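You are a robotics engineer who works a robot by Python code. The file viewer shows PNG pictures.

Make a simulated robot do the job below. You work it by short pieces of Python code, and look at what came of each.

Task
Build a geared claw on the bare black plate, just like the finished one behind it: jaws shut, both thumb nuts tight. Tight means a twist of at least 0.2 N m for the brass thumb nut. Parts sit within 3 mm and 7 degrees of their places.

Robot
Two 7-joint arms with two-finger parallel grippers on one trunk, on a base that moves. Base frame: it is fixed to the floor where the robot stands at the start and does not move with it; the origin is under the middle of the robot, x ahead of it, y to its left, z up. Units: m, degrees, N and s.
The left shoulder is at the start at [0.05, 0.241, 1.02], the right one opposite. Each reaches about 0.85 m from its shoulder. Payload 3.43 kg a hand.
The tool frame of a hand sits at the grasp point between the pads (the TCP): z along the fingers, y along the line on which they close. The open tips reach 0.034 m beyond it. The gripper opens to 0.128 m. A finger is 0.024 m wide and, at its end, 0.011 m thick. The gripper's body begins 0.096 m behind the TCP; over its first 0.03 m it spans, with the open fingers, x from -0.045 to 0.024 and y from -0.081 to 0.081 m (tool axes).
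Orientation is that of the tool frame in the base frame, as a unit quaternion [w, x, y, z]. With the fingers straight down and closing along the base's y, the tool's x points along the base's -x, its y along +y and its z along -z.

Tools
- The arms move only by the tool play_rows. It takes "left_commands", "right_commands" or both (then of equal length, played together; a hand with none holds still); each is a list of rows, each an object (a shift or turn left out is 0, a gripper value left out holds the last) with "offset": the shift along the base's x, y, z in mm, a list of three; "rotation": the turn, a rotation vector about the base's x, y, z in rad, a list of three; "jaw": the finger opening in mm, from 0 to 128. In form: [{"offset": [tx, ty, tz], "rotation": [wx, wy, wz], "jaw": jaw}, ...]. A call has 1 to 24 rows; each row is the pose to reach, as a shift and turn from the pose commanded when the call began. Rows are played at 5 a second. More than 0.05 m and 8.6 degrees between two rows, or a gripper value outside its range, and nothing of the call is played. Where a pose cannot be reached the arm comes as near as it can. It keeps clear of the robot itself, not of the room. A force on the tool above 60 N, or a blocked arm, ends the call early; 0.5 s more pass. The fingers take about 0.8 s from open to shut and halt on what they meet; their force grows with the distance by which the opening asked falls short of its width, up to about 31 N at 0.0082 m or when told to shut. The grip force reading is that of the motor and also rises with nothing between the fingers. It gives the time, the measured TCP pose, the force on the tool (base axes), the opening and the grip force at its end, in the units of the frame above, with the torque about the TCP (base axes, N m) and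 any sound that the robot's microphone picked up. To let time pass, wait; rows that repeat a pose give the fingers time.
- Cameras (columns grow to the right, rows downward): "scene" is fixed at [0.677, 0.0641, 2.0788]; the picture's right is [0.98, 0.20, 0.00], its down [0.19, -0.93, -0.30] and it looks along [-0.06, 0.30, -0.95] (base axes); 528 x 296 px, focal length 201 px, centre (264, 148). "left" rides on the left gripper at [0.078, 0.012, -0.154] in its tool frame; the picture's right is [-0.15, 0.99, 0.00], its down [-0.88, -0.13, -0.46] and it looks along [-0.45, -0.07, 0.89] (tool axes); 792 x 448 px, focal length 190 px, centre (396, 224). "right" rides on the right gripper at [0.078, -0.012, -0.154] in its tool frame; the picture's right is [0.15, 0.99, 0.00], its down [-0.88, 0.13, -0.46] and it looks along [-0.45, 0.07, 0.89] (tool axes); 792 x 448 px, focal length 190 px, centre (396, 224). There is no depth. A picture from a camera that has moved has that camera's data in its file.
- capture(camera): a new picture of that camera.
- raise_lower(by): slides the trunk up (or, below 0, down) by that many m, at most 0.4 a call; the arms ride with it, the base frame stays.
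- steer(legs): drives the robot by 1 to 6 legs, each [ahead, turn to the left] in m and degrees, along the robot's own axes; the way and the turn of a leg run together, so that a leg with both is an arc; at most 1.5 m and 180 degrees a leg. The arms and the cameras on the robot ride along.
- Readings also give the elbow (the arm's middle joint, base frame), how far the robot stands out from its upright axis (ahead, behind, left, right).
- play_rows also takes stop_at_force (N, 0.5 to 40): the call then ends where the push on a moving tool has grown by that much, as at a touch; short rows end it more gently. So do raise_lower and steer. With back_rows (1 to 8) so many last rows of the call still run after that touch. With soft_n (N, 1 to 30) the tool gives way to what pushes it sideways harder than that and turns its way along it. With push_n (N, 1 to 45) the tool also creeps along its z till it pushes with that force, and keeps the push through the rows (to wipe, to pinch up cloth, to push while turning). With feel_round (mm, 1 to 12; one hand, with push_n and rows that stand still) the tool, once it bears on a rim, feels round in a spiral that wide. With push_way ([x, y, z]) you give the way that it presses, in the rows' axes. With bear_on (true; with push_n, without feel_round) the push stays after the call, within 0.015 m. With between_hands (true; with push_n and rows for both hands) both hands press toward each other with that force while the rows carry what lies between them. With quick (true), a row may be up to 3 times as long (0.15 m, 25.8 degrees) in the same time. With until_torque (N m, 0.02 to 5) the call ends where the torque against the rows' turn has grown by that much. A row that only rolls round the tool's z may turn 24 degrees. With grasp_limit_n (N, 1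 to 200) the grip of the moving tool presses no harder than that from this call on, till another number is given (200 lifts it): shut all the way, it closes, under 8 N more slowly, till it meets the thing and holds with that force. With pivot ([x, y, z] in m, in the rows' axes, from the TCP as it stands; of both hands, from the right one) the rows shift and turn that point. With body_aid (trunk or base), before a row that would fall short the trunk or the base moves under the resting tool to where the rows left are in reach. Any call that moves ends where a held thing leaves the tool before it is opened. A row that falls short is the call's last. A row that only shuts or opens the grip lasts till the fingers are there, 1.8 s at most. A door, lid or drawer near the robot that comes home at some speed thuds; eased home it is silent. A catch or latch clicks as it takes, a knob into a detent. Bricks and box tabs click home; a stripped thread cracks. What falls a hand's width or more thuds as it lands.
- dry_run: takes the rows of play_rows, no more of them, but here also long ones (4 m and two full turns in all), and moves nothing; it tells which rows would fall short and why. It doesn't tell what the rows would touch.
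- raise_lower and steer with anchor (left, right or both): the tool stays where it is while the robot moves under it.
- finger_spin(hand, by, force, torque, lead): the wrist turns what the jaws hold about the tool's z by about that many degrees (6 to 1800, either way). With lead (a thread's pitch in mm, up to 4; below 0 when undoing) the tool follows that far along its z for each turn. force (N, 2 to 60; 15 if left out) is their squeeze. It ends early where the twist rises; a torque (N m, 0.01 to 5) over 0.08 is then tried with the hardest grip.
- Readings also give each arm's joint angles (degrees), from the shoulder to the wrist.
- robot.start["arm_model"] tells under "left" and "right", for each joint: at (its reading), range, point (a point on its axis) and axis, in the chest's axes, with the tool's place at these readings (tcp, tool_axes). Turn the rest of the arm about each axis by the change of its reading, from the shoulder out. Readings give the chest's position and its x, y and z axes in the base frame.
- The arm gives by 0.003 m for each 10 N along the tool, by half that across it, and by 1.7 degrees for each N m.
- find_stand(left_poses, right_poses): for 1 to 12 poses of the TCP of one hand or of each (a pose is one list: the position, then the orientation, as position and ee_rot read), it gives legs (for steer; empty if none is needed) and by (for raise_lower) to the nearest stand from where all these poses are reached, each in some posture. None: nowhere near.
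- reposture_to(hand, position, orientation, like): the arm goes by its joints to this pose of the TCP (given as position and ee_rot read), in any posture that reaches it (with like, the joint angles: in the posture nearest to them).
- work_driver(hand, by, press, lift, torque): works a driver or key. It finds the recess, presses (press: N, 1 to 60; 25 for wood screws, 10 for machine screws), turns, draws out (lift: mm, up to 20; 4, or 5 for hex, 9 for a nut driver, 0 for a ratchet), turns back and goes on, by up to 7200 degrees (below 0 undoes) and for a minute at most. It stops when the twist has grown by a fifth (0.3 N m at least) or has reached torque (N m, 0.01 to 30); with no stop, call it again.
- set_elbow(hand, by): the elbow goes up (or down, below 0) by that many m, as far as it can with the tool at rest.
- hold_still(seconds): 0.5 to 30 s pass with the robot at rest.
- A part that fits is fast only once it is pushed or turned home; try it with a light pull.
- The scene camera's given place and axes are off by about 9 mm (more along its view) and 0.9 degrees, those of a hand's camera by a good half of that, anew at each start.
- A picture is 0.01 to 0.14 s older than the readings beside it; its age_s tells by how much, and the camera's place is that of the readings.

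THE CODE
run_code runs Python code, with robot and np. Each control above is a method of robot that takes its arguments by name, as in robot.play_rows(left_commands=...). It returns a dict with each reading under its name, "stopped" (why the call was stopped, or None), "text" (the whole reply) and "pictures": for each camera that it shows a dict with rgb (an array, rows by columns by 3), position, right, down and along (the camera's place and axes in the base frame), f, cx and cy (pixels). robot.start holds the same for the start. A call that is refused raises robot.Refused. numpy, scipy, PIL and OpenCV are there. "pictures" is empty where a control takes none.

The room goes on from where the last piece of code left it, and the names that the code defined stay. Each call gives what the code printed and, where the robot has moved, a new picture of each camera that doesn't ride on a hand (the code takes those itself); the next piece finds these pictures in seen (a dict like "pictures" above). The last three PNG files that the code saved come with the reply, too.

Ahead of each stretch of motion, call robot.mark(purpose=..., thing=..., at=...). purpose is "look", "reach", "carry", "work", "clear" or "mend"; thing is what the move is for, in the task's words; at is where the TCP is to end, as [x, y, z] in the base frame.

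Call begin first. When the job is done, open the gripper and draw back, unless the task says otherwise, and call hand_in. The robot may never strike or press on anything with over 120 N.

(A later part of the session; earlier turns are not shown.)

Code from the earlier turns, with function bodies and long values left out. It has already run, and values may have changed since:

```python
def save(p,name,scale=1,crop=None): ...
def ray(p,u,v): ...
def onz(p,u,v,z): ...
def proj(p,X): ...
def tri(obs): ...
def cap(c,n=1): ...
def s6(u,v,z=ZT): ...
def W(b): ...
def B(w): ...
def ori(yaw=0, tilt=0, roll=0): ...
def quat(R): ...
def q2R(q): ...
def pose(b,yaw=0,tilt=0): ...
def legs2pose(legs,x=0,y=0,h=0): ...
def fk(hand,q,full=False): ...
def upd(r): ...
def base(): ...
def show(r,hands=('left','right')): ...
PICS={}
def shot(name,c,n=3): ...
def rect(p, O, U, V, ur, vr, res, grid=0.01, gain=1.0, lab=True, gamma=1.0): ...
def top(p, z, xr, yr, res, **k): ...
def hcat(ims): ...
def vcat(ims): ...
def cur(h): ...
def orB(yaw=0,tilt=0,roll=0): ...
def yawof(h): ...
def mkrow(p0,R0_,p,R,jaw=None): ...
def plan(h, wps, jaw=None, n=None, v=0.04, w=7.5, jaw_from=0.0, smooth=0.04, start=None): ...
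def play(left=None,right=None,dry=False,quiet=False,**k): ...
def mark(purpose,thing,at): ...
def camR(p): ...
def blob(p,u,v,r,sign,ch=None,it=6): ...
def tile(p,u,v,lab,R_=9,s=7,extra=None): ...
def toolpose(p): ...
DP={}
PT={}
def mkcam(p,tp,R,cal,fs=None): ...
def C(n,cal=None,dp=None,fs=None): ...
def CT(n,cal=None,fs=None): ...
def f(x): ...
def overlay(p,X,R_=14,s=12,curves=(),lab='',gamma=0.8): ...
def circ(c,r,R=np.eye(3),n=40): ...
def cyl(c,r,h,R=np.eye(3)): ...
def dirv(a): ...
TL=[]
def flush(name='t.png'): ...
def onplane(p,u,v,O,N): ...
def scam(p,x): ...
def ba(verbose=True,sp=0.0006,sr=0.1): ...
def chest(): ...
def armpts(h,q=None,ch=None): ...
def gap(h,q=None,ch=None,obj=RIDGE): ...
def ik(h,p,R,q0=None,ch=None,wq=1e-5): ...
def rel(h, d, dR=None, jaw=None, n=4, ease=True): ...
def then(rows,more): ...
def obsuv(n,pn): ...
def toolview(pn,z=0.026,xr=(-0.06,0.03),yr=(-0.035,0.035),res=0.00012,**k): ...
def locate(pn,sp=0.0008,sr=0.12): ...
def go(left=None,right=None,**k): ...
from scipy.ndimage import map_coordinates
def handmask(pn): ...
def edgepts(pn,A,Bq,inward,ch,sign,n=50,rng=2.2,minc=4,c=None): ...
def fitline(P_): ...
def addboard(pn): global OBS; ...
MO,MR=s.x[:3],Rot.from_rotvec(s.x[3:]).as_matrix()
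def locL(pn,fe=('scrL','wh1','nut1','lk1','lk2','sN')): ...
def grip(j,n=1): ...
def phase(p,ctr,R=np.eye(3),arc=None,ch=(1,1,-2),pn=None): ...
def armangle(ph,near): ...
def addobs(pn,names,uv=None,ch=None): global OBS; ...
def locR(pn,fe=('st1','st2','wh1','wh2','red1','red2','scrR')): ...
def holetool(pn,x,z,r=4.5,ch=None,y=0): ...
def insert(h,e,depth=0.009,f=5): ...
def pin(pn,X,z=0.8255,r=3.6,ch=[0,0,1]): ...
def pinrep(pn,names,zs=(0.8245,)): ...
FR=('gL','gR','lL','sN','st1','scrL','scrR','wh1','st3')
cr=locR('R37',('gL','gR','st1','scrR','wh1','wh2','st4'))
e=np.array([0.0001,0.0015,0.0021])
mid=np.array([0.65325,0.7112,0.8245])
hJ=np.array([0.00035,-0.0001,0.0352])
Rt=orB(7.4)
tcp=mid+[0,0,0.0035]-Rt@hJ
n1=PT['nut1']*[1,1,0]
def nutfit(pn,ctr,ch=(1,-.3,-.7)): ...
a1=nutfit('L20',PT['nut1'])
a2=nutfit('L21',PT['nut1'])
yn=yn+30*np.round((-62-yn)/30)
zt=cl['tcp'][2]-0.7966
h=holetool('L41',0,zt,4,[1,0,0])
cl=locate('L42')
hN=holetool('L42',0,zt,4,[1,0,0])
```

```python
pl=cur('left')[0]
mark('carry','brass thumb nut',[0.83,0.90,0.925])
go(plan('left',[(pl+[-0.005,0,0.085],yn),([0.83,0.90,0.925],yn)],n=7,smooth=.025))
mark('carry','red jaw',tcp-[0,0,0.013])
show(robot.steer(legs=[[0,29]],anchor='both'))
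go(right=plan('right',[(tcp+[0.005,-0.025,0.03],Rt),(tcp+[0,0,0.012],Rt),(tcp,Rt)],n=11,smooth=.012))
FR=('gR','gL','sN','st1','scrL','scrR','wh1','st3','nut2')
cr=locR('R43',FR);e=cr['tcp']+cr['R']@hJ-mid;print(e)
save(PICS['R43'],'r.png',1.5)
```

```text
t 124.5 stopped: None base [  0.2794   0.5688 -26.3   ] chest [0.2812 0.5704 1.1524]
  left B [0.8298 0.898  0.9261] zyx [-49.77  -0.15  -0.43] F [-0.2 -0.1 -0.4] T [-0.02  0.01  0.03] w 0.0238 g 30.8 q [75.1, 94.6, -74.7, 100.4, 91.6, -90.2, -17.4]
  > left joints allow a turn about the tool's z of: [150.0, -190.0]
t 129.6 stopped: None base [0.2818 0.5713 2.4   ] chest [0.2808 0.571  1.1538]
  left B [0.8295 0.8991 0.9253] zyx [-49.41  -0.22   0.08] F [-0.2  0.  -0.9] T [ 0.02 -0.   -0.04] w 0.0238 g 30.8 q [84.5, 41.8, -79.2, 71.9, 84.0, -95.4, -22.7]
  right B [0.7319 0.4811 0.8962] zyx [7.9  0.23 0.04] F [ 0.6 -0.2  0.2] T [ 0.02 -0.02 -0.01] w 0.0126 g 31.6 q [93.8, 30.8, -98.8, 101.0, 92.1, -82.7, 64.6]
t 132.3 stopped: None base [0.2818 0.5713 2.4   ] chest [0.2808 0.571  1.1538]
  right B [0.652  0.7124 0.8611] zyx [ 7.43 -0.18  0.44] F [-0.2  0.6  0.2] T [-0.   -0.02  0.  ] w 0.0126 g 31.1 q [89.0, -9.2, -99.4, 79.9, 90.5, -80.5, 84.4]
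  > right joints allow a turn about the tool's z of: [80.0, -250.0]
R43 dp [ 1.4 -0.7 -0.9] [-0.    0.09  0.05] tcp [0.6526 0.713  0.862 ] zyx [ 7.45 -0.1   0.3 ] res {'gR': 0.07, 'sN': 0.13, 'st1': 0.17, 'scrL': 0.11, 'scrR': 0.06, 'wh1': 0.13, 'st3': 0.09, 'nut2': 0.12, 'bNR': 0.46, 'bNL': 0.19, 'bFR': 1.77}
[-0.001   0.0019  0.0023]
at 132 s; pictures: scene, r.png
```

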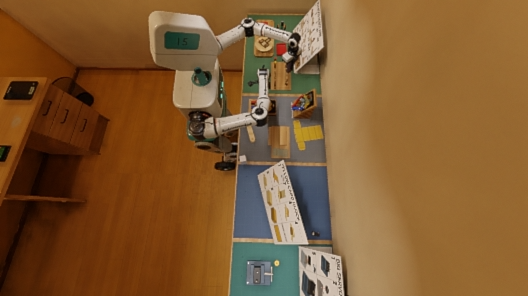

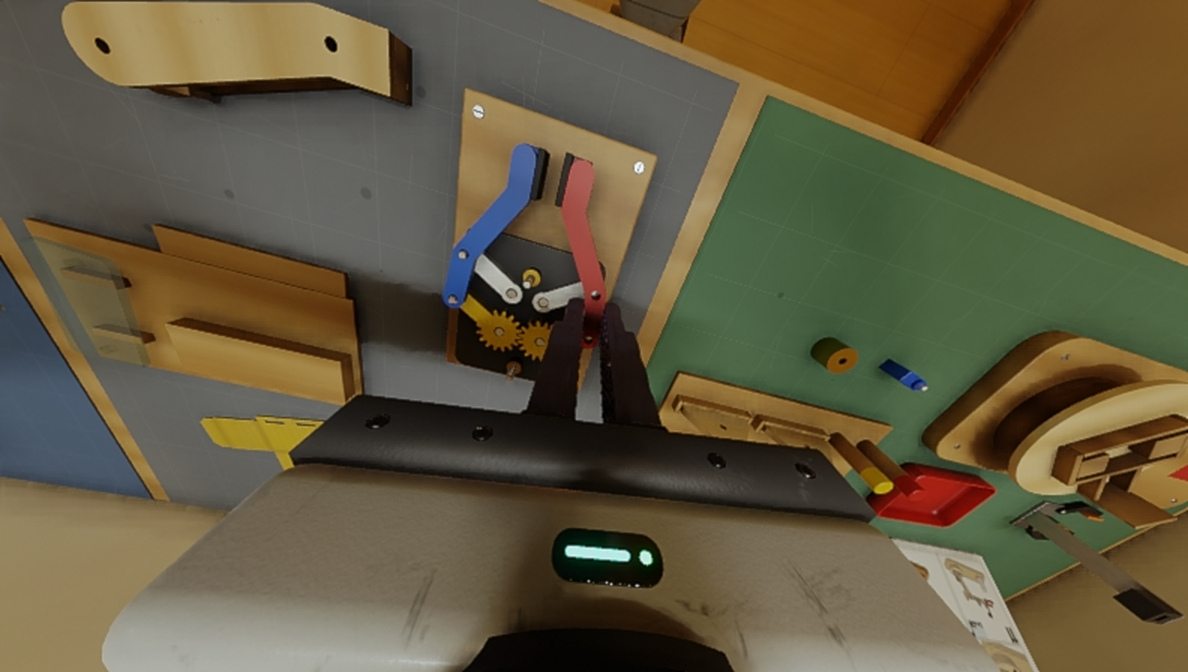

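```python
insert('right',e,0.0104)
cr=locR('R44',FR);print(cr['tcp']+cr['R']@hJ-mid)
hcat([toolview(n,z=.0272,xr=(-.04,.10),yr=(-.075,.02),res=.00017,gamma=.7) for n in('R43','R44')]).save('t.png')
```

```text
t 134.3 stopped: stopped in row 7 (right hand): the force on the tool changed by as much as was asked; the commanded pose now lies on the row's line, as far along as the tool got base [0.2818 0.5713 2.4   ] chest [0.2808 0.571  1.1538]
  right B [0.6532 0.7101 0.8584] zyx [ 7.43 -0.07  0.45] F [-0.4  0.4  0.1] T [0.05 0.02 0.01] w 0.0126 g 31.0 q [88.7, -8.8, -99.5, 80.1, 90.2, -80.3, 84.2]
  > right joints allow a turn about the tool's z of: [80.0, -250.0]
  > stopped in row 7 (right hand): the force on the tool changed by as much as was asked; the commanded pose now lies on the row's line, as far along as the tool got
R44 dp [-0.3 -0.3  0. ] [-0.    0.08 -0.01] tcp [0.6539 0.7107 0.8597] zyx [ 7.46 -0.16  0.28] res {'gR': 0.2, 'sN': 0.15, 'st1': 0.12, 'scrL': 0.15, 'scrR': 0.01, 'wh1': 0.12, 'st3': 0.08, 'nut2': 0.12, 'bNR': 0.44, 'bNL': 0.26}
[ 0.0004 -0.0005 -0.    ]
at 134 s; pictures: scene, t.png
```

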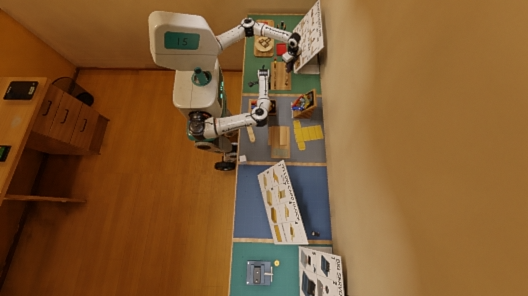

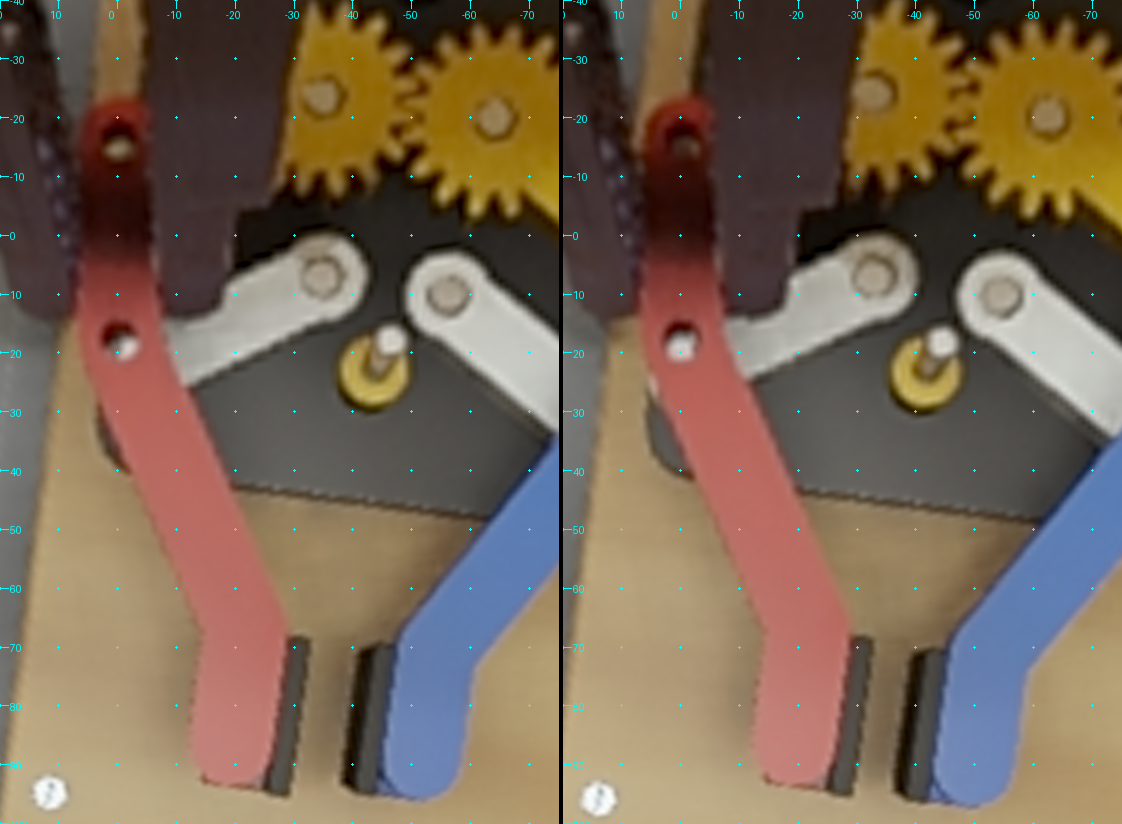

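```python
r=play(right=then(rel('right',[-0.0003,0.0006,0],n=1),rel('right',[0,0,-0.0106],n=12,ease=False)),stop_at_force=7)
cr=locR('R45',FR);print(cr['tcp']+cr['R']@hJ-mid)
hcat([toolview(n,z=.0272,xr=(-.03,.03),yr=(-.04,.012),res=.0001,gamma=.7,grid=.005) for n in('R44','R45')]).save('t.png')
```

```text
t 137.0 stopped: None base [0.2818 0.5713 2.4   ] chest [0.2807 0.5711 1.1538]
  right B [0.6536 0.7114 0.8498] zyx [ 7.43  0.04 -0.23] F [-1.4  1.9  1.3] T [0.03 0.   0.05] w 0.0126 g 31.1 q [87.7, -9.3, -100.2, 79.1, 89.6, -80.0, 83.9]
  > right joints allow a turn about the tool's z of: [90.0, -250.0]
R45 dp [-0.2 -0.6 -0.1] [ 0.    0.04 -0.05] tcp [0.6539 0.7112 0.8505] zyx [ 7.49 -0.07 -0.09] res {'gR': 0.24, 'sN': 0.06, 'st1': 0.08, 'scrL': 0.07, 'scrR': 0.09, 'wh1': 0.15, 'st3': 0.09, 'nut2': 0.11, 'bNR': 0.26, 'bNL': 0.36}
[ 0.0004 -0.0001 -0.0092]
at 137 s; pictures: scene, t.png
```

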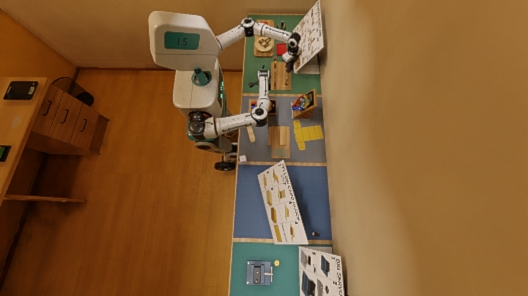

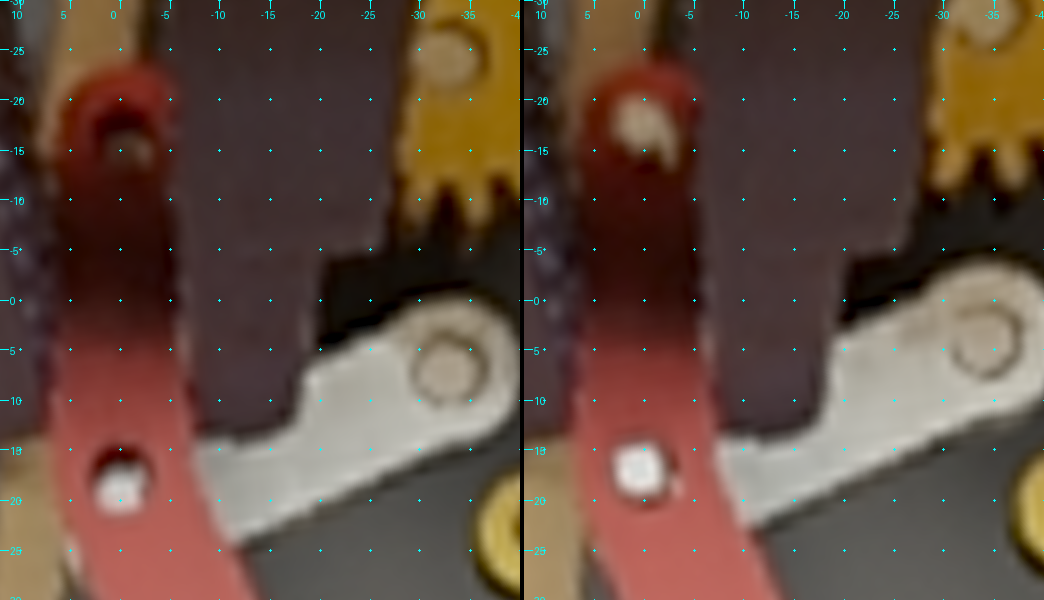

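```python
rows=[]
for i,t in enumerate(np.linspace(56.6,44.0,11)[1:]):
    d=0.0397*(dirv(180-t)-dirv(180-56.6))+0.0004*dirv(180-t)+[0,0,-0.0002]
    rows+=rel('right',d,n=1)
mark('work','jaws',cr['tcp']+d)
play(right=rows,stop_at_force=5)
cr=locR('R46',FR)
top(cr,0.8227,(0.545,0.74),(0.595,0.735),0.00018,gamma=.7).save('t.png')
```

```text
t 139.3 stopped: None base [0.2818 0.5713 2.4   ] chest [0.2807 0.571  1.1538]
  right B [0.6467 0.7056 0.8501] zyx [ 7.32 -0.21 -0.15] F [-0.1  0.8  1.3] T [-0.02 -0.01  0.  ] w 0.0126 g 30.5 q [87.8, -8.4, -100.3, 81.7, 89.1, -80.0, 85.6]
  > right joints allow a turn about the tool's z of: [80.0, -250.0]
R46 dp [ 0.7 -0.   0.3] [0.05 0.28 0.03] tcp [0.6471 0.7062 0.8502] zyx [ 7.49  0.01 -0.1 ] res {'gR': 0.09, 'sN': 0.15, 'st1': 0.26, 'scrL': 0.04, 'scrR': 0.1, 'wh1': 0.16, 'st3': 0.06, 'nut2': 0.16, 'bNR': 0.38, 'bNL': 0.3, 'bFR': 1.73}
at 139 s; pictures: scene, t.png
```

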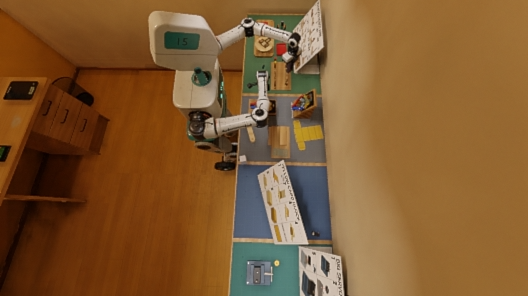

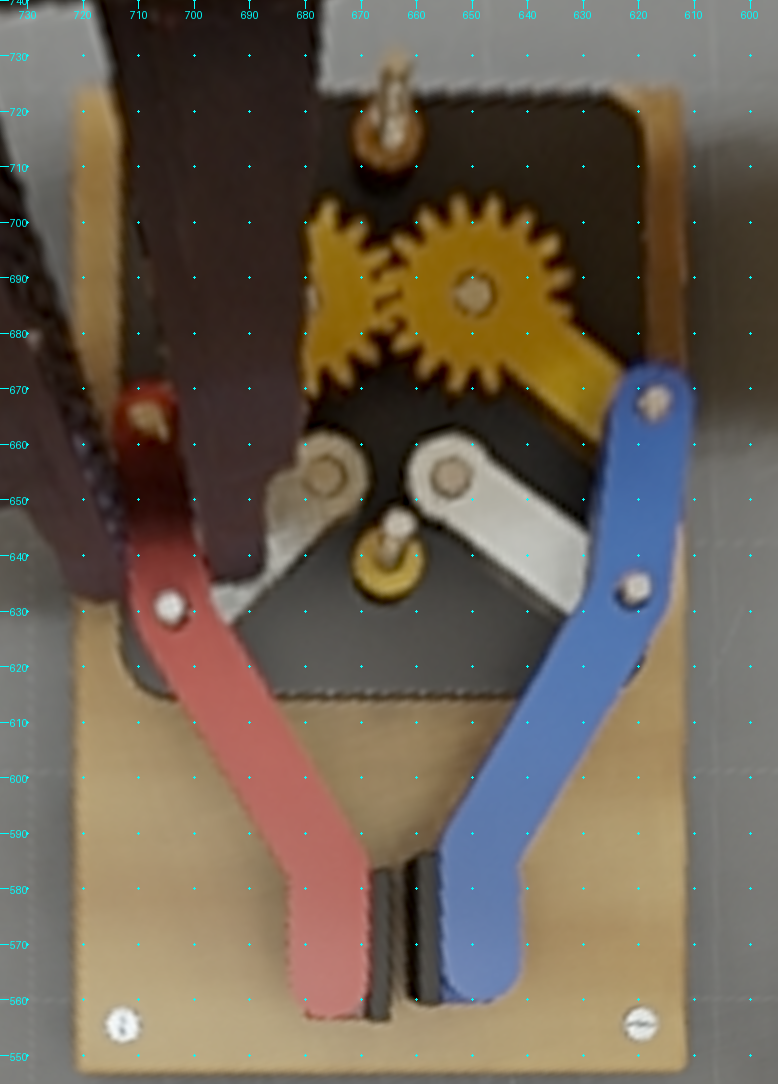

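```python
PT['eR']=np.array([.667,.6175,.8245]);PT['fR']=np.array([.6337,.6208,.8245])
pp=pinrep('R46',('eR','fR'));TL.clear()
mb=(pp['eR']+pp['fR'])/2*[1,1,0];dv=pp['eR']-pp['fR'];yb=np.degrees(np.arctan2(dv[1],dv[0]));print(mb,yb)
p0=cr['tcp']
mark('reach','blue jaw',mb+[0,0,0.851])
rows=grip(22,1)+plan('right',[(p0+[0,0,0.034],6),(mb+[0,0,0.884],-5),(mb+[0,0,0.851],yb)],n=10,smooth=.014,jaw=26,start=(p0,cr['R']))
go(right=rows)
FR2=('gL','sN','st1','scrL','scrR','wh1','st3','st2')
cr=locR('R47',FR2)
top(cr,0.8227,(0.545,0.70),(0.595,0.735),0.0002,gamma=.7).save('t.png')
```

```text
0.8245 eR [0.6678 0.617 ] 39.4 52.3
0.8245 fR [0.634  0.6205] 39.8 53.0
[0.6509 0.6188 0.    ] -5.9604280897728295
t 142.4 stopped: None base [0.2818 0.5713 2.4   ] chest [0.2805 0.5698 1.1494]
  right B [0.6499 0.6166 0.8495] zyx [-5.93 -0.01  0.23] F [0.9 0.4 0.1] T [ 0.01  0.07 -0.02] w 0.0257 g 0.1 q [89.8, 8.2, -101.6, 99.6, 87.7, -78.3, 100.4]
  > right joints allow a turn about the tool's z of: [70.0, -270.0]
R47 dp [-0.8 -0.4  0.1] [0.16 0.12 0.03] tcp [0.6503 0.617  0.8499] zyx [-5.94 -0.04  0.31] res {'sN': 0.48, 'st1': 0.1, 'scrL': 0.08, 'scrR': 0.13, 'wh1': 0.1, 'st3': 0.16, 'st2': 0.12, 'bNR': 0.43, 'bNL': 0.08, 'bFL': 0.36, 'bFR': 0.91}
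at 142 s; pictures: scene, t.png
```

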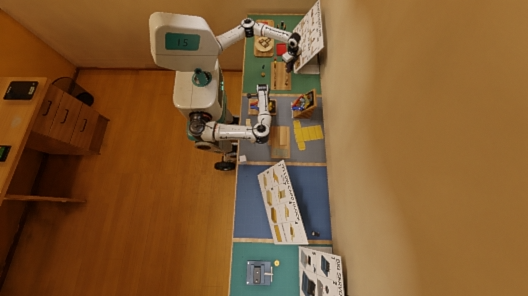

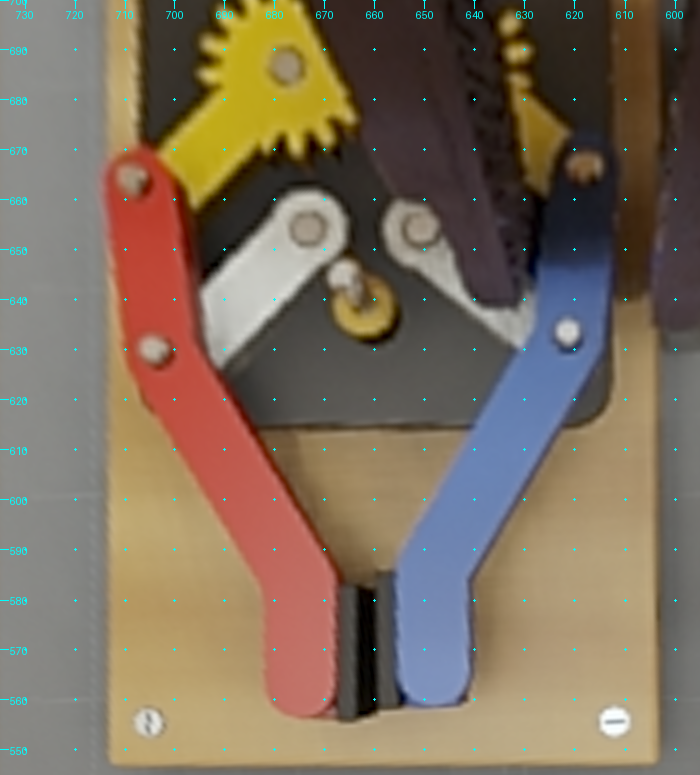

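```python
ims=[rect(C(n),MO+MR[:,2]*0.0082,MR[:,1],MR[:,0],(0.026,-0.026),(-0.095,-0.145),0.00013,gamma=0.5,grid=.005) for n in('R4','L22','R22','L25')]
O0=np.array([0.692,0.6645,0.8145])
ims2=[rect(C(n),O0+[0,0,0.0082],[0,1,0],[1,0,0],(0.026,-0.026),(-0.095,-0.145),0.00013,gamma=0.6,grid=.005) for n in('R46','R47')]
vcat([hcat(ims),hcat(ims2)]).save('t.png')
c4=C('R4')
for n,(u,v) in dict(eR=(378,192),fR=(498,229),eL=(426,427),fL=(513,405)).items():
    print(n,MR.T@(onplane(c4,u/2,v/2,MO+MR[:,2]*0.010,MR[:,2])-MO))
robot.capture(camera='right');
```

```text
eR [-0.0272 -0.0449  0.01  ]
fR [-0.0613 -0.0402  0.01  ]
eL [-0.0273  0.0445  0.01  ]
fL [-0.0613  0.0397  0.01  ]
at 142 s; pictures: t.png
```

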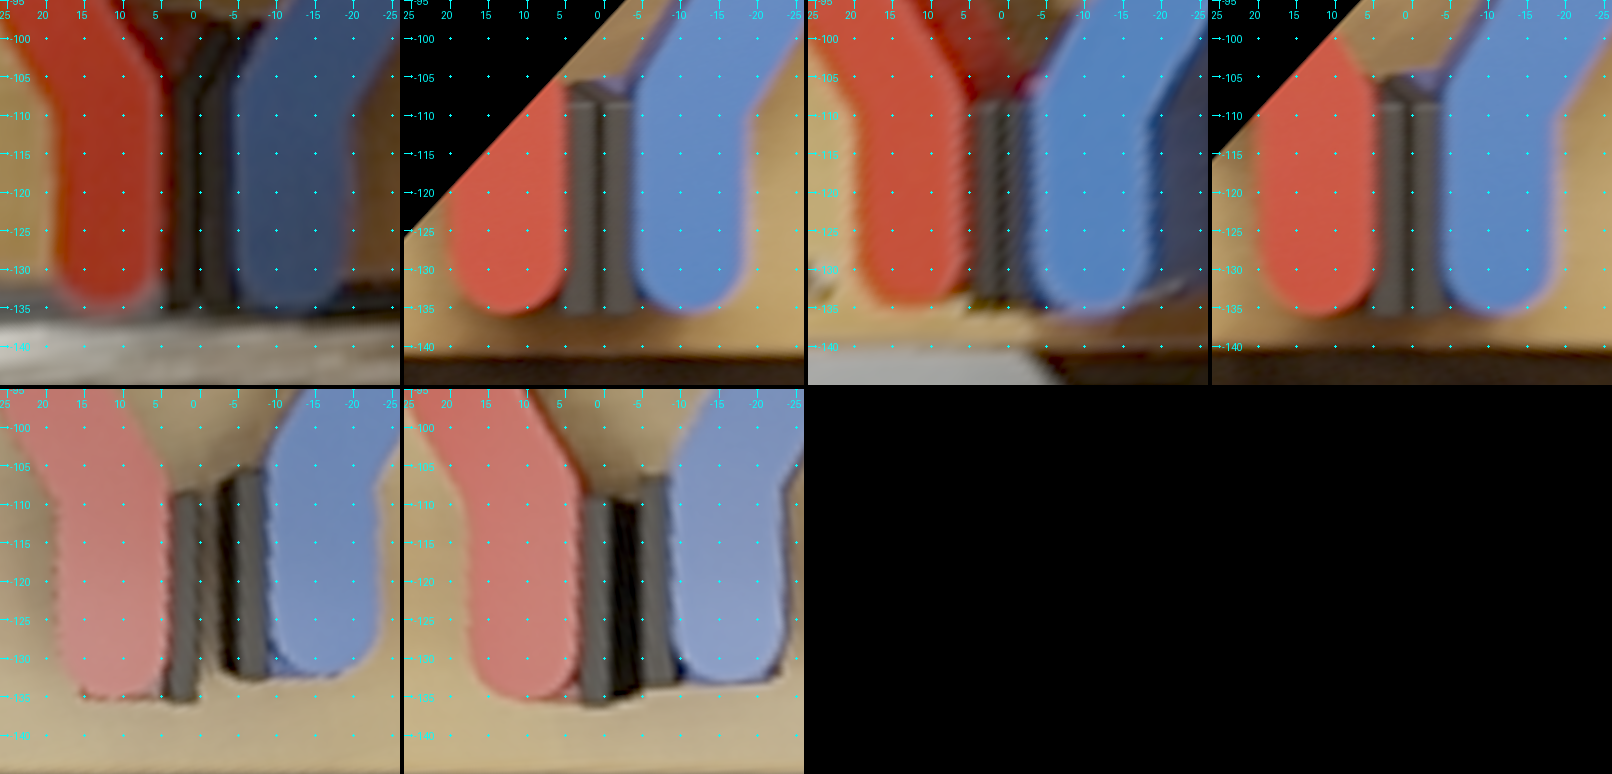

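```python
mark('work','jaws',[0.6475,0.6222,0.8505])
rows=then(then(rel('right',[0.0005,0.0018,0.0006],n=1),grip(0,2)),rel('right',[-0.0034,0.0033,0],-1.4,n=5))
play(right=rows)
cr=locR('R48',FR2)
hcat([top(cr,0.8227,(0.545,0.70),(0.595,0.735),0.0002,gamma=.7),rect(cr,O0+[0,0,0.0082],[0,1,0],[1,0,0],(0.026,-0.026),(-0.095,-0.145),0.00013,gamma=0.6,grid=.005)]).save('t.png')
```

```text
t 144.5 stopped: None base [0.2818 0.5713 2.4   ] chest [0.2806 0.5699 1.1494]
  right B [0.6469 0.6224 0.8492] zyx [-7.31 -0.24  0.22] F [-0.2  0.4 -0.2] T [0.01 0.03 0.01] w 0.0126 g 31.0 q [89.7, 7.4, -101.4, 99.2, 87.8, -78.6, 102.1]
  > right joints allow a turn about the tool's z of: [70.0, -270.0]
R48 dp [-0.8 -0.5  0.1] [ 0.    0.04 -0.1 ] tcp [0.6483 0.6218 0.8504] zyx [-7.25 -0.12  0.32] res {'gL': 0.08, 'sN': 0.67, 'st1': 0.07, 'scrL': 0.13, 'scrR': 0.05, 'wh1': 0.13, 'st3': 0.04, 'st2': 0.07, 'bNR': 0.13, 'bNL': 0.11}
at 144 s; pictures: scene, t.png
```

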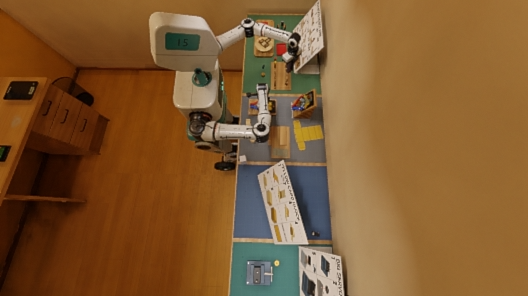

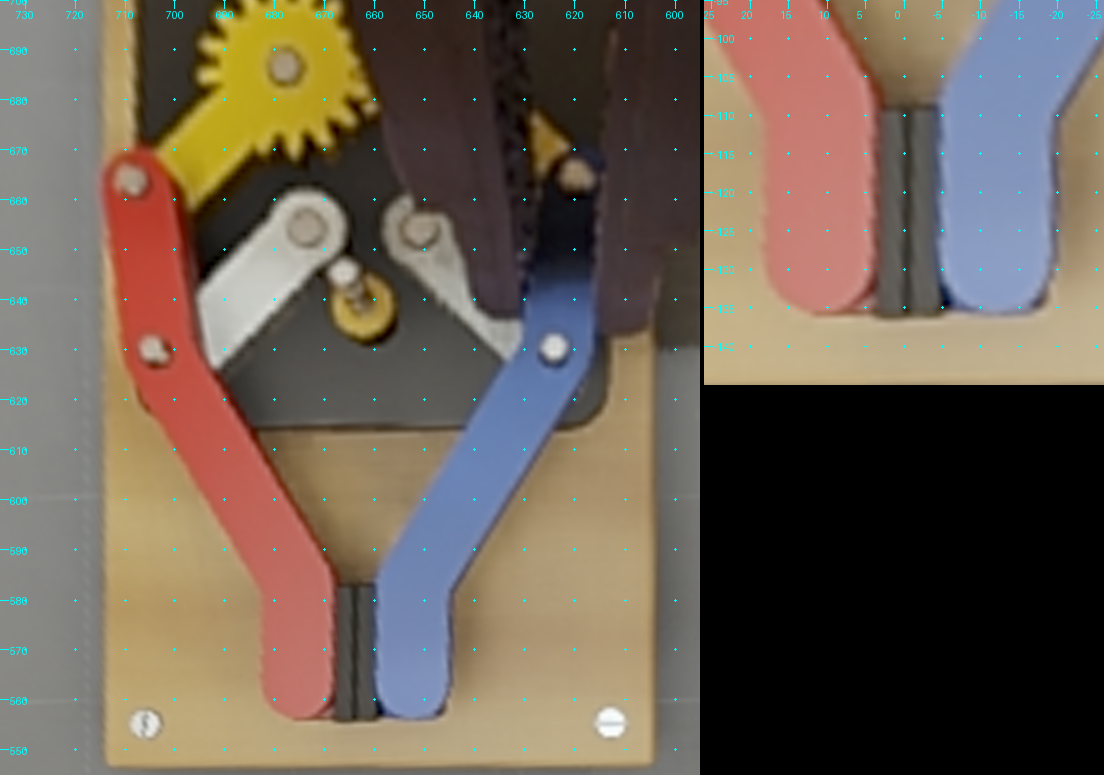

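```python
cv=(PT['cv1']+PT['cv2'])/2*[1,1,0]
q,e_=ik('right',cv+[0,0,0.832],orB(-5.7),[87,48,-101,92,88,-77,50]);print(q,gap('right',q))
p0=cr['tcp'];mark('reach','clear cover',cv+[0,0,0.832])
rows=grip(24,1)+plan('right',[(p0+[0,0,0.045],-7),(cv+[-0.01,0.03,0.90],-6),(cv+[0,0,0.865],-5.7)],n=13,smooth=.025,jaw=68,jaw_from=.3,start=(p0,cr['R']))
go(right=rows)
cr=locR('R49',('st1','st2','st4','wh2','wh1','nut2'));print(gap('right'))
ims=[top(C(n),0.801,(0.71,0.835),(0.29,0.365),0.00019,gamma=1,gain=1.3) for n in('R49','R10','R31','R47')]
hcat(ims).save('t.png')
hcat([rect(C(n),MO+MR[:,2]*0.004,MR[:,1],MR[:,0],(0.035,-0.035),(0.05,-0.07),0.00019,gamma=0.7) for n in('R4','R22','R26')]).save('m.png')
```

```text
[  87.5619   49.8898 -101.3335   95.9271   87.0047  -77.0458   54.9545] [0.2418 0.0913]
t 147.9 stopped: None base [0.2818 0.5713 2.4   ] chest [0.2806 0.5699 1.1497]
  right B [0.772  0.3238 0.8636] zyx [-6.27  0.34  0.01] F [ 0.  -0.3 -0.7] T [-0.02 -0.01  0.04] w 0.0675 g 0.0 q [91.2, 50.7, -100.8, 96.9, 89.8, -80.3, 55.0]
  > right joints allow a turn about the tool's z of: [110.0, -220.0]
R49 dp [-0.2  0.1  0.7] [ 0.11  0.23 -0.09] tcp [0.7729 0.3242 0.8647] zyx [-6.18  0.46  0.08] res {'st1': 0.12, 'st2': 0.16, 'st4': 0.1, 'bFR': 0.06}
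[0.2509 0.1057]
at 148 s; pictures: scene, t.png, m.png
```

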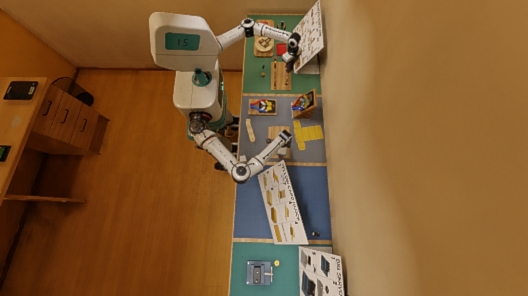

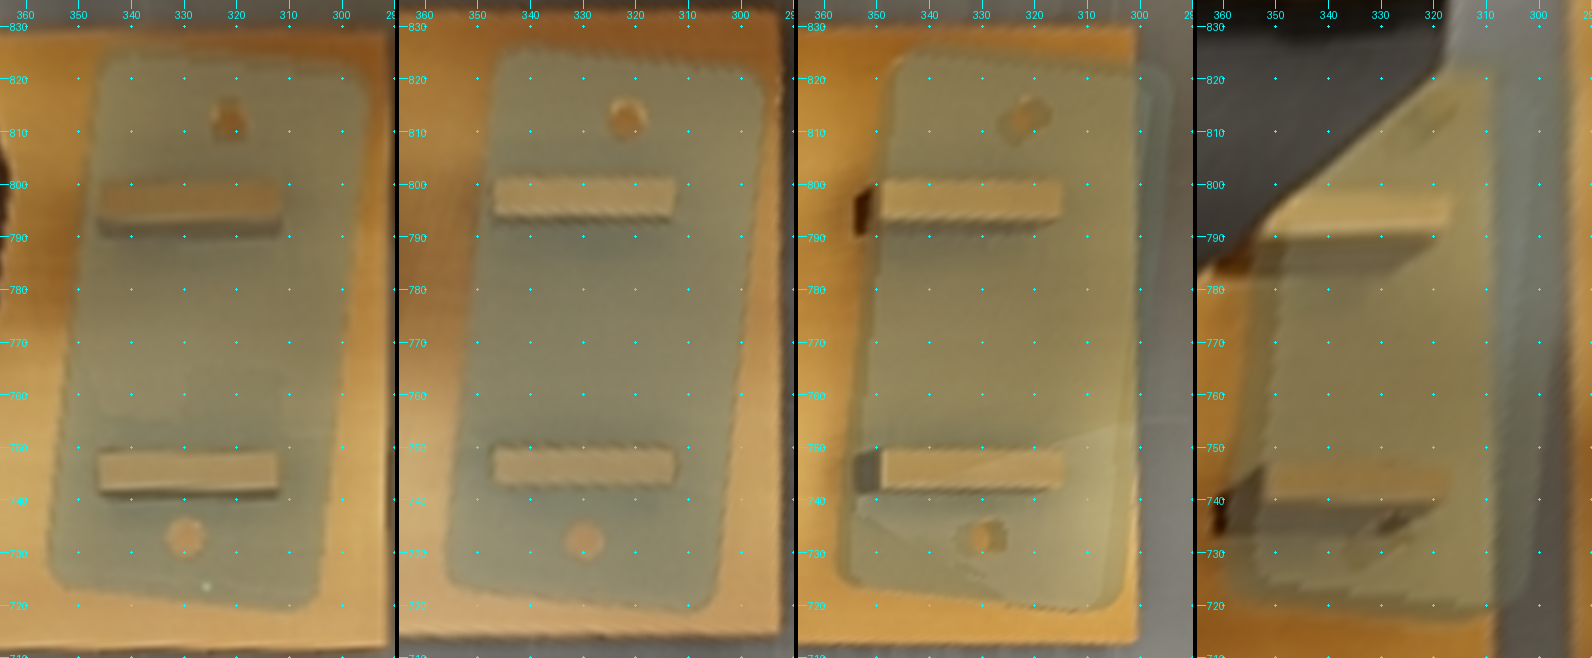

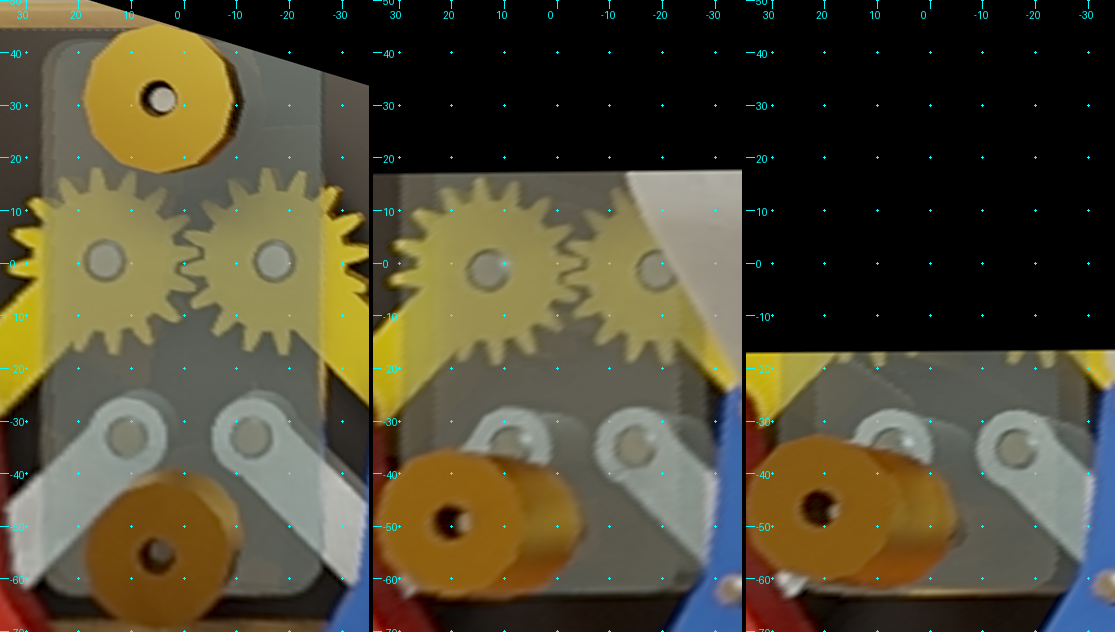

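```python
h1=np.array([0.8122,0.3213,0.7995]);h2=np.array([0.7328,0.3298,0.7995])
uv1=blob(PICS['R49'],*proj(cr,h1+[0,0,.0015]),4,1,[1,0,-1]);uv2=blob(PICS['R49'],*proj(cr,h2+[0,0,.0015]),5,1,[1,0,-1])
h1=onz(cr,*uv1,0.7995);h2=onz(cr,*uv2,0.7995);dv=h1-h2;yc=np.degrees(np.arctan2(dv[1],dv[0]));print(h1,h2,np.linalg.norm(dv),yc)
tc=(h1+h2)/2*[1,1,0]+0.005*dirv(yc)+[0,0,0.8312]
go(right=rel('right',tc-cr['tcp'],orB(yc)@cr['R'].T,jaw=62,n=4))
cr=locR('R50',('st1','st2','st4'));print(cr['tcp']-tc)
toolview('R50',z=cr['tcp'][2]-0.7995,xr=(-.06,.07),yr=(-.05,.05),res=.0002,gain=1.2).save('t.png')
```

```text
[0.8132 0.3214 0.7995] [0.733  0.3298 0.7995] 0.0806112158174905 -5.943382174108858
t 149.0 stopped: None base [0.2818 0.5713 2.4   ] chest [0.2807 0.5698 1.1494]
  right B [0.7783 0.3237 0.8307] zyx [-5.81 -0.22 -0.35] F [-0.1  0.4  0.8] T [-0.    0.03  0.  ] w 0.0615 g 0.1 q [88.8, 48.8, -103.5, 94.5, 87.7, -75.9, 54.6]
  > right joints allow a turn about the tool's z of: [110.0, -220.0]
R50 dp [-0.2 -1.1  0.3] [-0.02  0.24  0.01] tcp [0.7785 0.3253 0.8315] zyx [-5.79  0.01 -0.39] res {'st1': 0.06, 'st2': 0.02, 'st4': 0.03, 'bFR': 0.06}
[0.0004 0.0002 0.0003]
at 149 s; pictures: scene, t.png
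```

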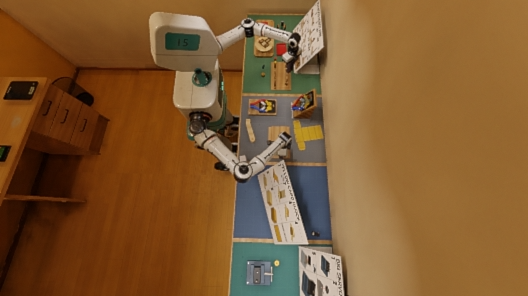

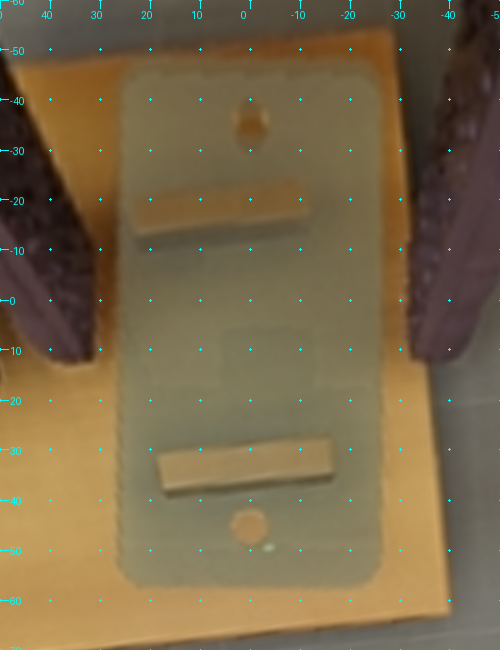

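```python
play(right=grip(0,2));shot('R51','right')
zc=cr['tcp'][2]-0.7995
a=holetool('R51',.045,zc,5.5,[-1,0,1]);b=holetool('R51',-.035,zc,4.5,[-1,0,1]);print(a,b)
hC=np.array([(a[0]+b[0])/2,(a[1]+b[1])/2,zc+0.0026]);ms=(PT['sN']+PT['sF'])/2
Rt=orB(np.degrees(np.arctan2(a[1]-b[1],a[0]-b[0])));tcp=ms+[0,0,0.004]-Rt@hC
pr=cur('right')[0];mark('carry','clear cover',tcp-[0,0,0.02])
go(right=plan('right',[(pr+[0,0.002,0.065],-5.5),(tcp+[0.003,-0.02,0.03],Rt),(tcp+[0,0,0.012],Rt),(tcp,Rt)],n=15,smooth=.02))
FR3=('gL','gR','st1','scrL','scrR','wh1','st3','nut2')
cr=locR('R52',FR3);e=cr['tcp']+cr['R']@hC-ms;print(e)
hcat([toolview(n,z=zc,xr=(-.06,.07),yr=(-.05,.05),res=.0002,gain=1.2) for n in('R51','R52')]).save('t.png')
```

```text
t 150.2 stopped: None base [0.2818 0.5713 2.4   ] chest [0.2806 0.5699 1.1494]
  right B [0.7783 0.3241 0.8308] zyx [-5.81 -0.22 -0.35] F [0.5 0.  0.5] T [ 0.01  0.02 -0.01] w 0.0508 g 31.0 q [88.7, 48.8, -103.4, 94.5, 87.6, -76.0, 54.6]
  > right joints allow a turn about the tool's z of: [110.0, -220.0]
[0.0455 0.0001 0.032 ] [-0.0352 -0.0001  0.032 ]
t 153.6 stopped: None base [0.2817 0.5712 2.4   ] chest [0.2806 0.5705 1.1468]
  right B [0.6859 0.6672 0.8693] zyx [ 0.15 -0.1  -0.12] F [-0.4 -0.5 -0.3] T [-0.01 -0.03  0.02] w 0.0508 g 30.7 q [91.2, -1.2, -98.8, 83.2, 92.3, -81.5, 86.6]
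  > right joints allow a turn about the tool's z of: [90.0, -250.0]
R52 dp [ 0.  -0.5  0.2] [ 0.    0.07 -0.03] tcp [0.6866 0.6672 0.8693] zyx [ 0.23  0.18 -0.08] res {'gL': 0.22, 'gR': 0.32, 'st1': 0.12, 'scrL': 0.07, 'scrR': 0.03, 'wh1': 0.25, 'st3': 0.06, 'nut2': 0.07, 'bNR': 0.25, 'bNL': 0.25, 'bFL': 1.1, 'bFR': 0.44}
[-0.0007  0.0028  0.0034]
at 154 s; pictures: scene, t.png
```

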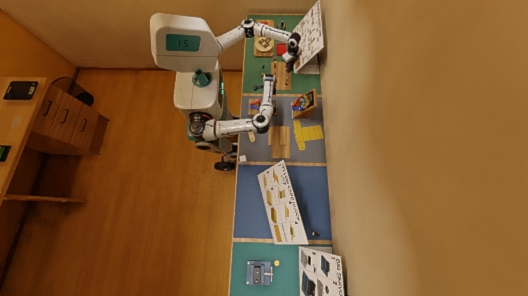

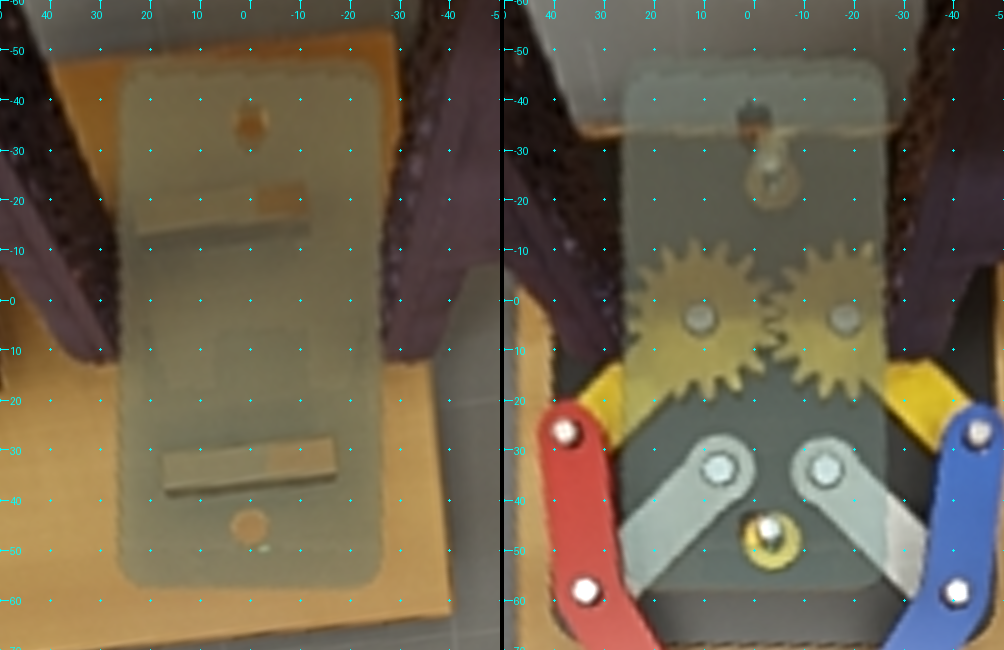

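```python
rows=then(rel('right',[-e[0],-e[1]+0.0001,-0.0018],-0.15,n=3),rel('right',[0,0,-0.018],n=13,ease=False))
play(right=rows,stop_at_force=5)
cr=locR('R53',FR3);print(cr['tcp']+cr['R']@hC,ms)
hcat([toolview(n,z=zc,xr=(-.06,.07),yr=(-.06,.06),res=.0002,gain=1.2) for n in('R53',)]).save('t.png')
```

```text
t 157.1 stopped: None base [0.2818 0.5713 2.4   ] chest [0.2806 0.5706 1.1468]
  right B [0.6869 0.6639 0.851 ] zyx [ 0.27  0.01 -0.11] F [ 0.1 -0.  -1.1] T [-0.02  0.01 -0.01] w 0.0508 g 31.0 q [89.3, -1.0, -100.0, 82.8, 90.7, -80.1, 86.3]
  > right joints allow a turn about the tool's z of: [80.0, -250.0]
R53 dp [ 0.4 -1.7 -0.1] [-0.07  0.11  0.05] tcp [0.6875 0.6651 0.8514] zyx [ 0.29  0.11 -0.15] res {'gL': 0.2, 'gR': 0.63, 'st1': 0.12, 'scrL': 0.26, 'scrR': 0.05, 'st3': 0.04, 'nut2': 0.03, 'bNL': 0.28, 'bFL': 0.67}
[0.6823 0.665  0.8168] [0.682  0.6644 0.8313]
at 157 s; pictures: scene, t.png
```

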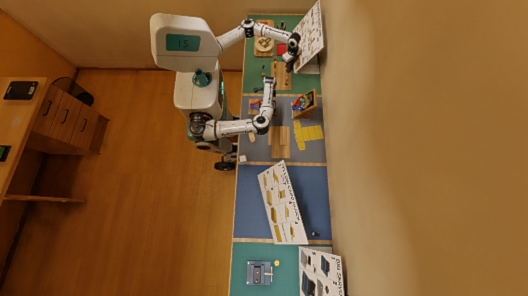

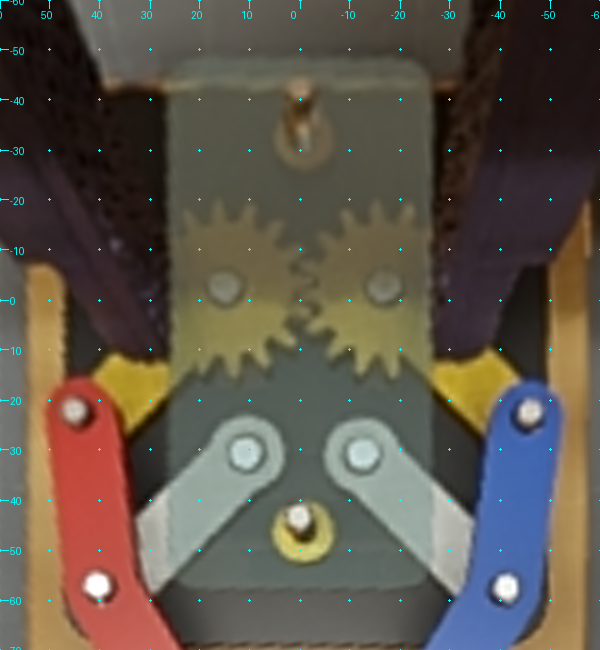

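```python
play(right=rel('right',[-0.0002,-0.0005,-0.0014],n=2)+[dict(rel('right',[-0.0002,-0.0005,-0.0014],n=1)[0],jaw=57.)])
p0=cur('right')[0]
hN=np.array([-0.0004,-0.0002,0.0374]);Rn=orB(-50);tn=PT['sF']+[0,0,0.005]-Rn@hN
mark('carry','brass thumb nut',tn-[0,0,0.006])
rr=plan('right',[(p0+[0,0,0.055],0),([0.62,0.43,0.96],0)],n=10,smooth=.025,jaw=58)
ll=plan('left',[(tn+[0.005,0.01,0.04],Rn),(tn,Rn)],n=11,smooth=.02)
go([{'offset':[0.,0.,0.]}]*3+ll,rr)
FL3=('st3','scrL','scrR','wh1','gL','sN')
c=locL('L54',FL3);e=c['tcp']+c['R']@hN-PT['sF'];print(e)
cr=locR('R54',('gL','gR','st1','st2','st4','scrL','scrR','wh1','wh2'))
print(holetool('L54',0,.0236,4,[1,0,0]))
save(PICS['L54'],'l.png',1.5)
```

```text
t 158.2 stopped: None base [0.2818 0.5713 2.4   ] chest [0.2806 0.5706 1.1468]
  right B [0.6877 0.6638 0.8484] zyx [ 0.15 -0.1  -0.12] F [-0.1 -0.6 -0.4] T [0.02 0.01 0.03] w 0.0569 g 0.1 q [89.2, -1.0, -100.2, 83.0, 90.4, -80.0, 86.5]
  > right joints allow a turn about the tool's z of: [80.0, -250.0]
t 161.4 stopped: None base [0.2818 0.5713 2.4   ] chest [0.2806 0.5706 1.1463]
  left B [0.7226 0.666  0.8725] zyx [-49.66   0.11  -0.04] F [-0.1  0.3  0.3] T [-0.01  0.01  0.01] w 0.0238 g 31.2 q [78.2, 24.6, -81.8, 97.7, 79.9, -94.7, 19.4]
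  right B [0.6172 0.4288 0.9597] zyx [-0.3  -0.01  0.11] F [ 0.3 -0.3  0. ] T [-0.02  0.   -0.01] w 0.0569 g 0.1 q [102.2, 46.4, -92.0, 129.3, 100.9, -89.9, 85.7]
  > left joints allow a turn about the tool's z of: [190.0, -160.0]
  > right joints allow a turn about the tool's z of: [90.0, -260.0]
L54 dp [-0.2  1.2 -0.2] [-0.02  0.05  0.1 ] tcp [0.7224 0.6657 0.8729] zyx [-49.68   0.13  -0.15] res {'scrL': 0.13, 'scrR': 0.1, 'wh1': 0.06, 'gL': 0.13, 'sN': 0.08, 'bNR': 0.07, 'bNL': 0.17, 'bFL': 0.29, 'bFR': 0.31}
[0.0002 0.0009 0.0043]
R54 dp [-0.8 -0.1  0.3] [ 0.08 -0.05 -0.  ] tcp [0.6181 0.4302 0.9609] zyx [-0.25  0.07  0.2 ] res {'gL': 0.6, 'gR': 0.38, 'st1': 0.08, 'st2': 0.25, 'scrL': 10.54, 'scrR': 0.28, 'wh1': 0.09, 'wh2': 0.08, 'bNR': 0.07, 'bNL': 0.13, 'bFR': 0.1}
[-0.0006 -0.0003  0.0236]
at 161 s; pictures: scene, l.png
```

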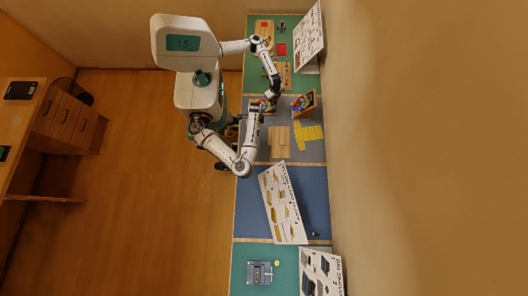

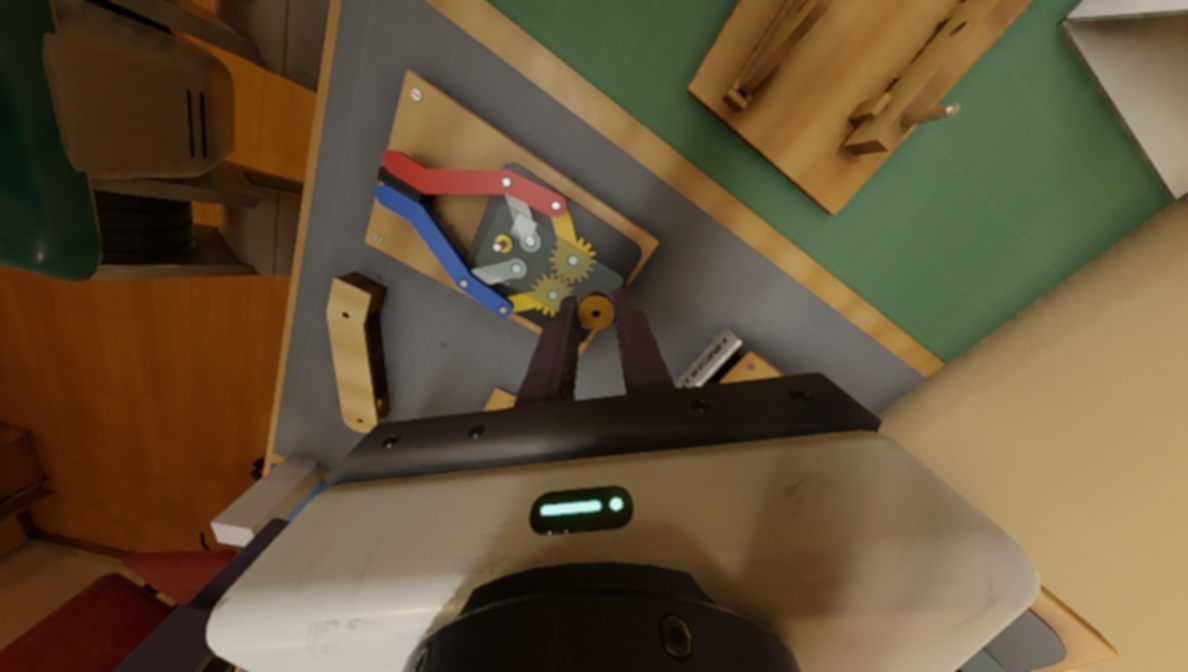

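```python
insert('left',e,0.009,f=4)
c=locL('L55',FL3);print(c['tcp']+c['R']@hN-PT['sF'])
shot('R55','right');DP['R55']=DP['R54']
hcat([toolview('L55',z=.0236,xr=(-.025,.04),yr=(-.04,.03),res=.00014,gamma=.7),overlay(C('R55'),PT['sF'],R_=22,s=11),overlay(C('R54'),PT['sF'],R_=22,s=11)]).save('t.png')
```

```text
t 164.8 stopped: stopped in row 13 (left hand): the force on the tool changed by as much as was asked; the commanded pose now lies on the row's line, as far along as the tool got base [0.2818 0.5713 2.4   ] chest [0.2806 0.5706 1.1472]
  left B [0.7217 0.6643 0.8616] zyx [-49.66   0.11  -0.04] F [-0.1  0.3 -0.7] T [ 0.02 -0.06  0.03] w 0.0235 g 30.5 q [77.7, 24.4, -83.3, 97.2, 79.2, -93.0, 19.5]
  > left joints allow a turn about the tool's z of: [190.0, -160.0]
  > stopped in row 13 (left hand): the force on the tool changed by as much as was asked; the commanded pose now lies on the row's line, as far along as the tool got
L55 dp [-0.5  0.9  0.1] [-0.06  0.05  0.08] tcp [0.7225 0.6643 0.862 ] zyx [-49.64   0.1   -0.12] res {'scrL': 0.16, 'scrR': 0.16, 'wh1': 0.15, 'gL': 0.17, 'sN': 0.03, 'bNR': 0.06, 'bNL': 0.15, 'bFL': 0.3, 'bFR': 0.27}
[ 0.0004 -0.0005 -0.0066]
at 165 s; pictures: scene, t.png
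```

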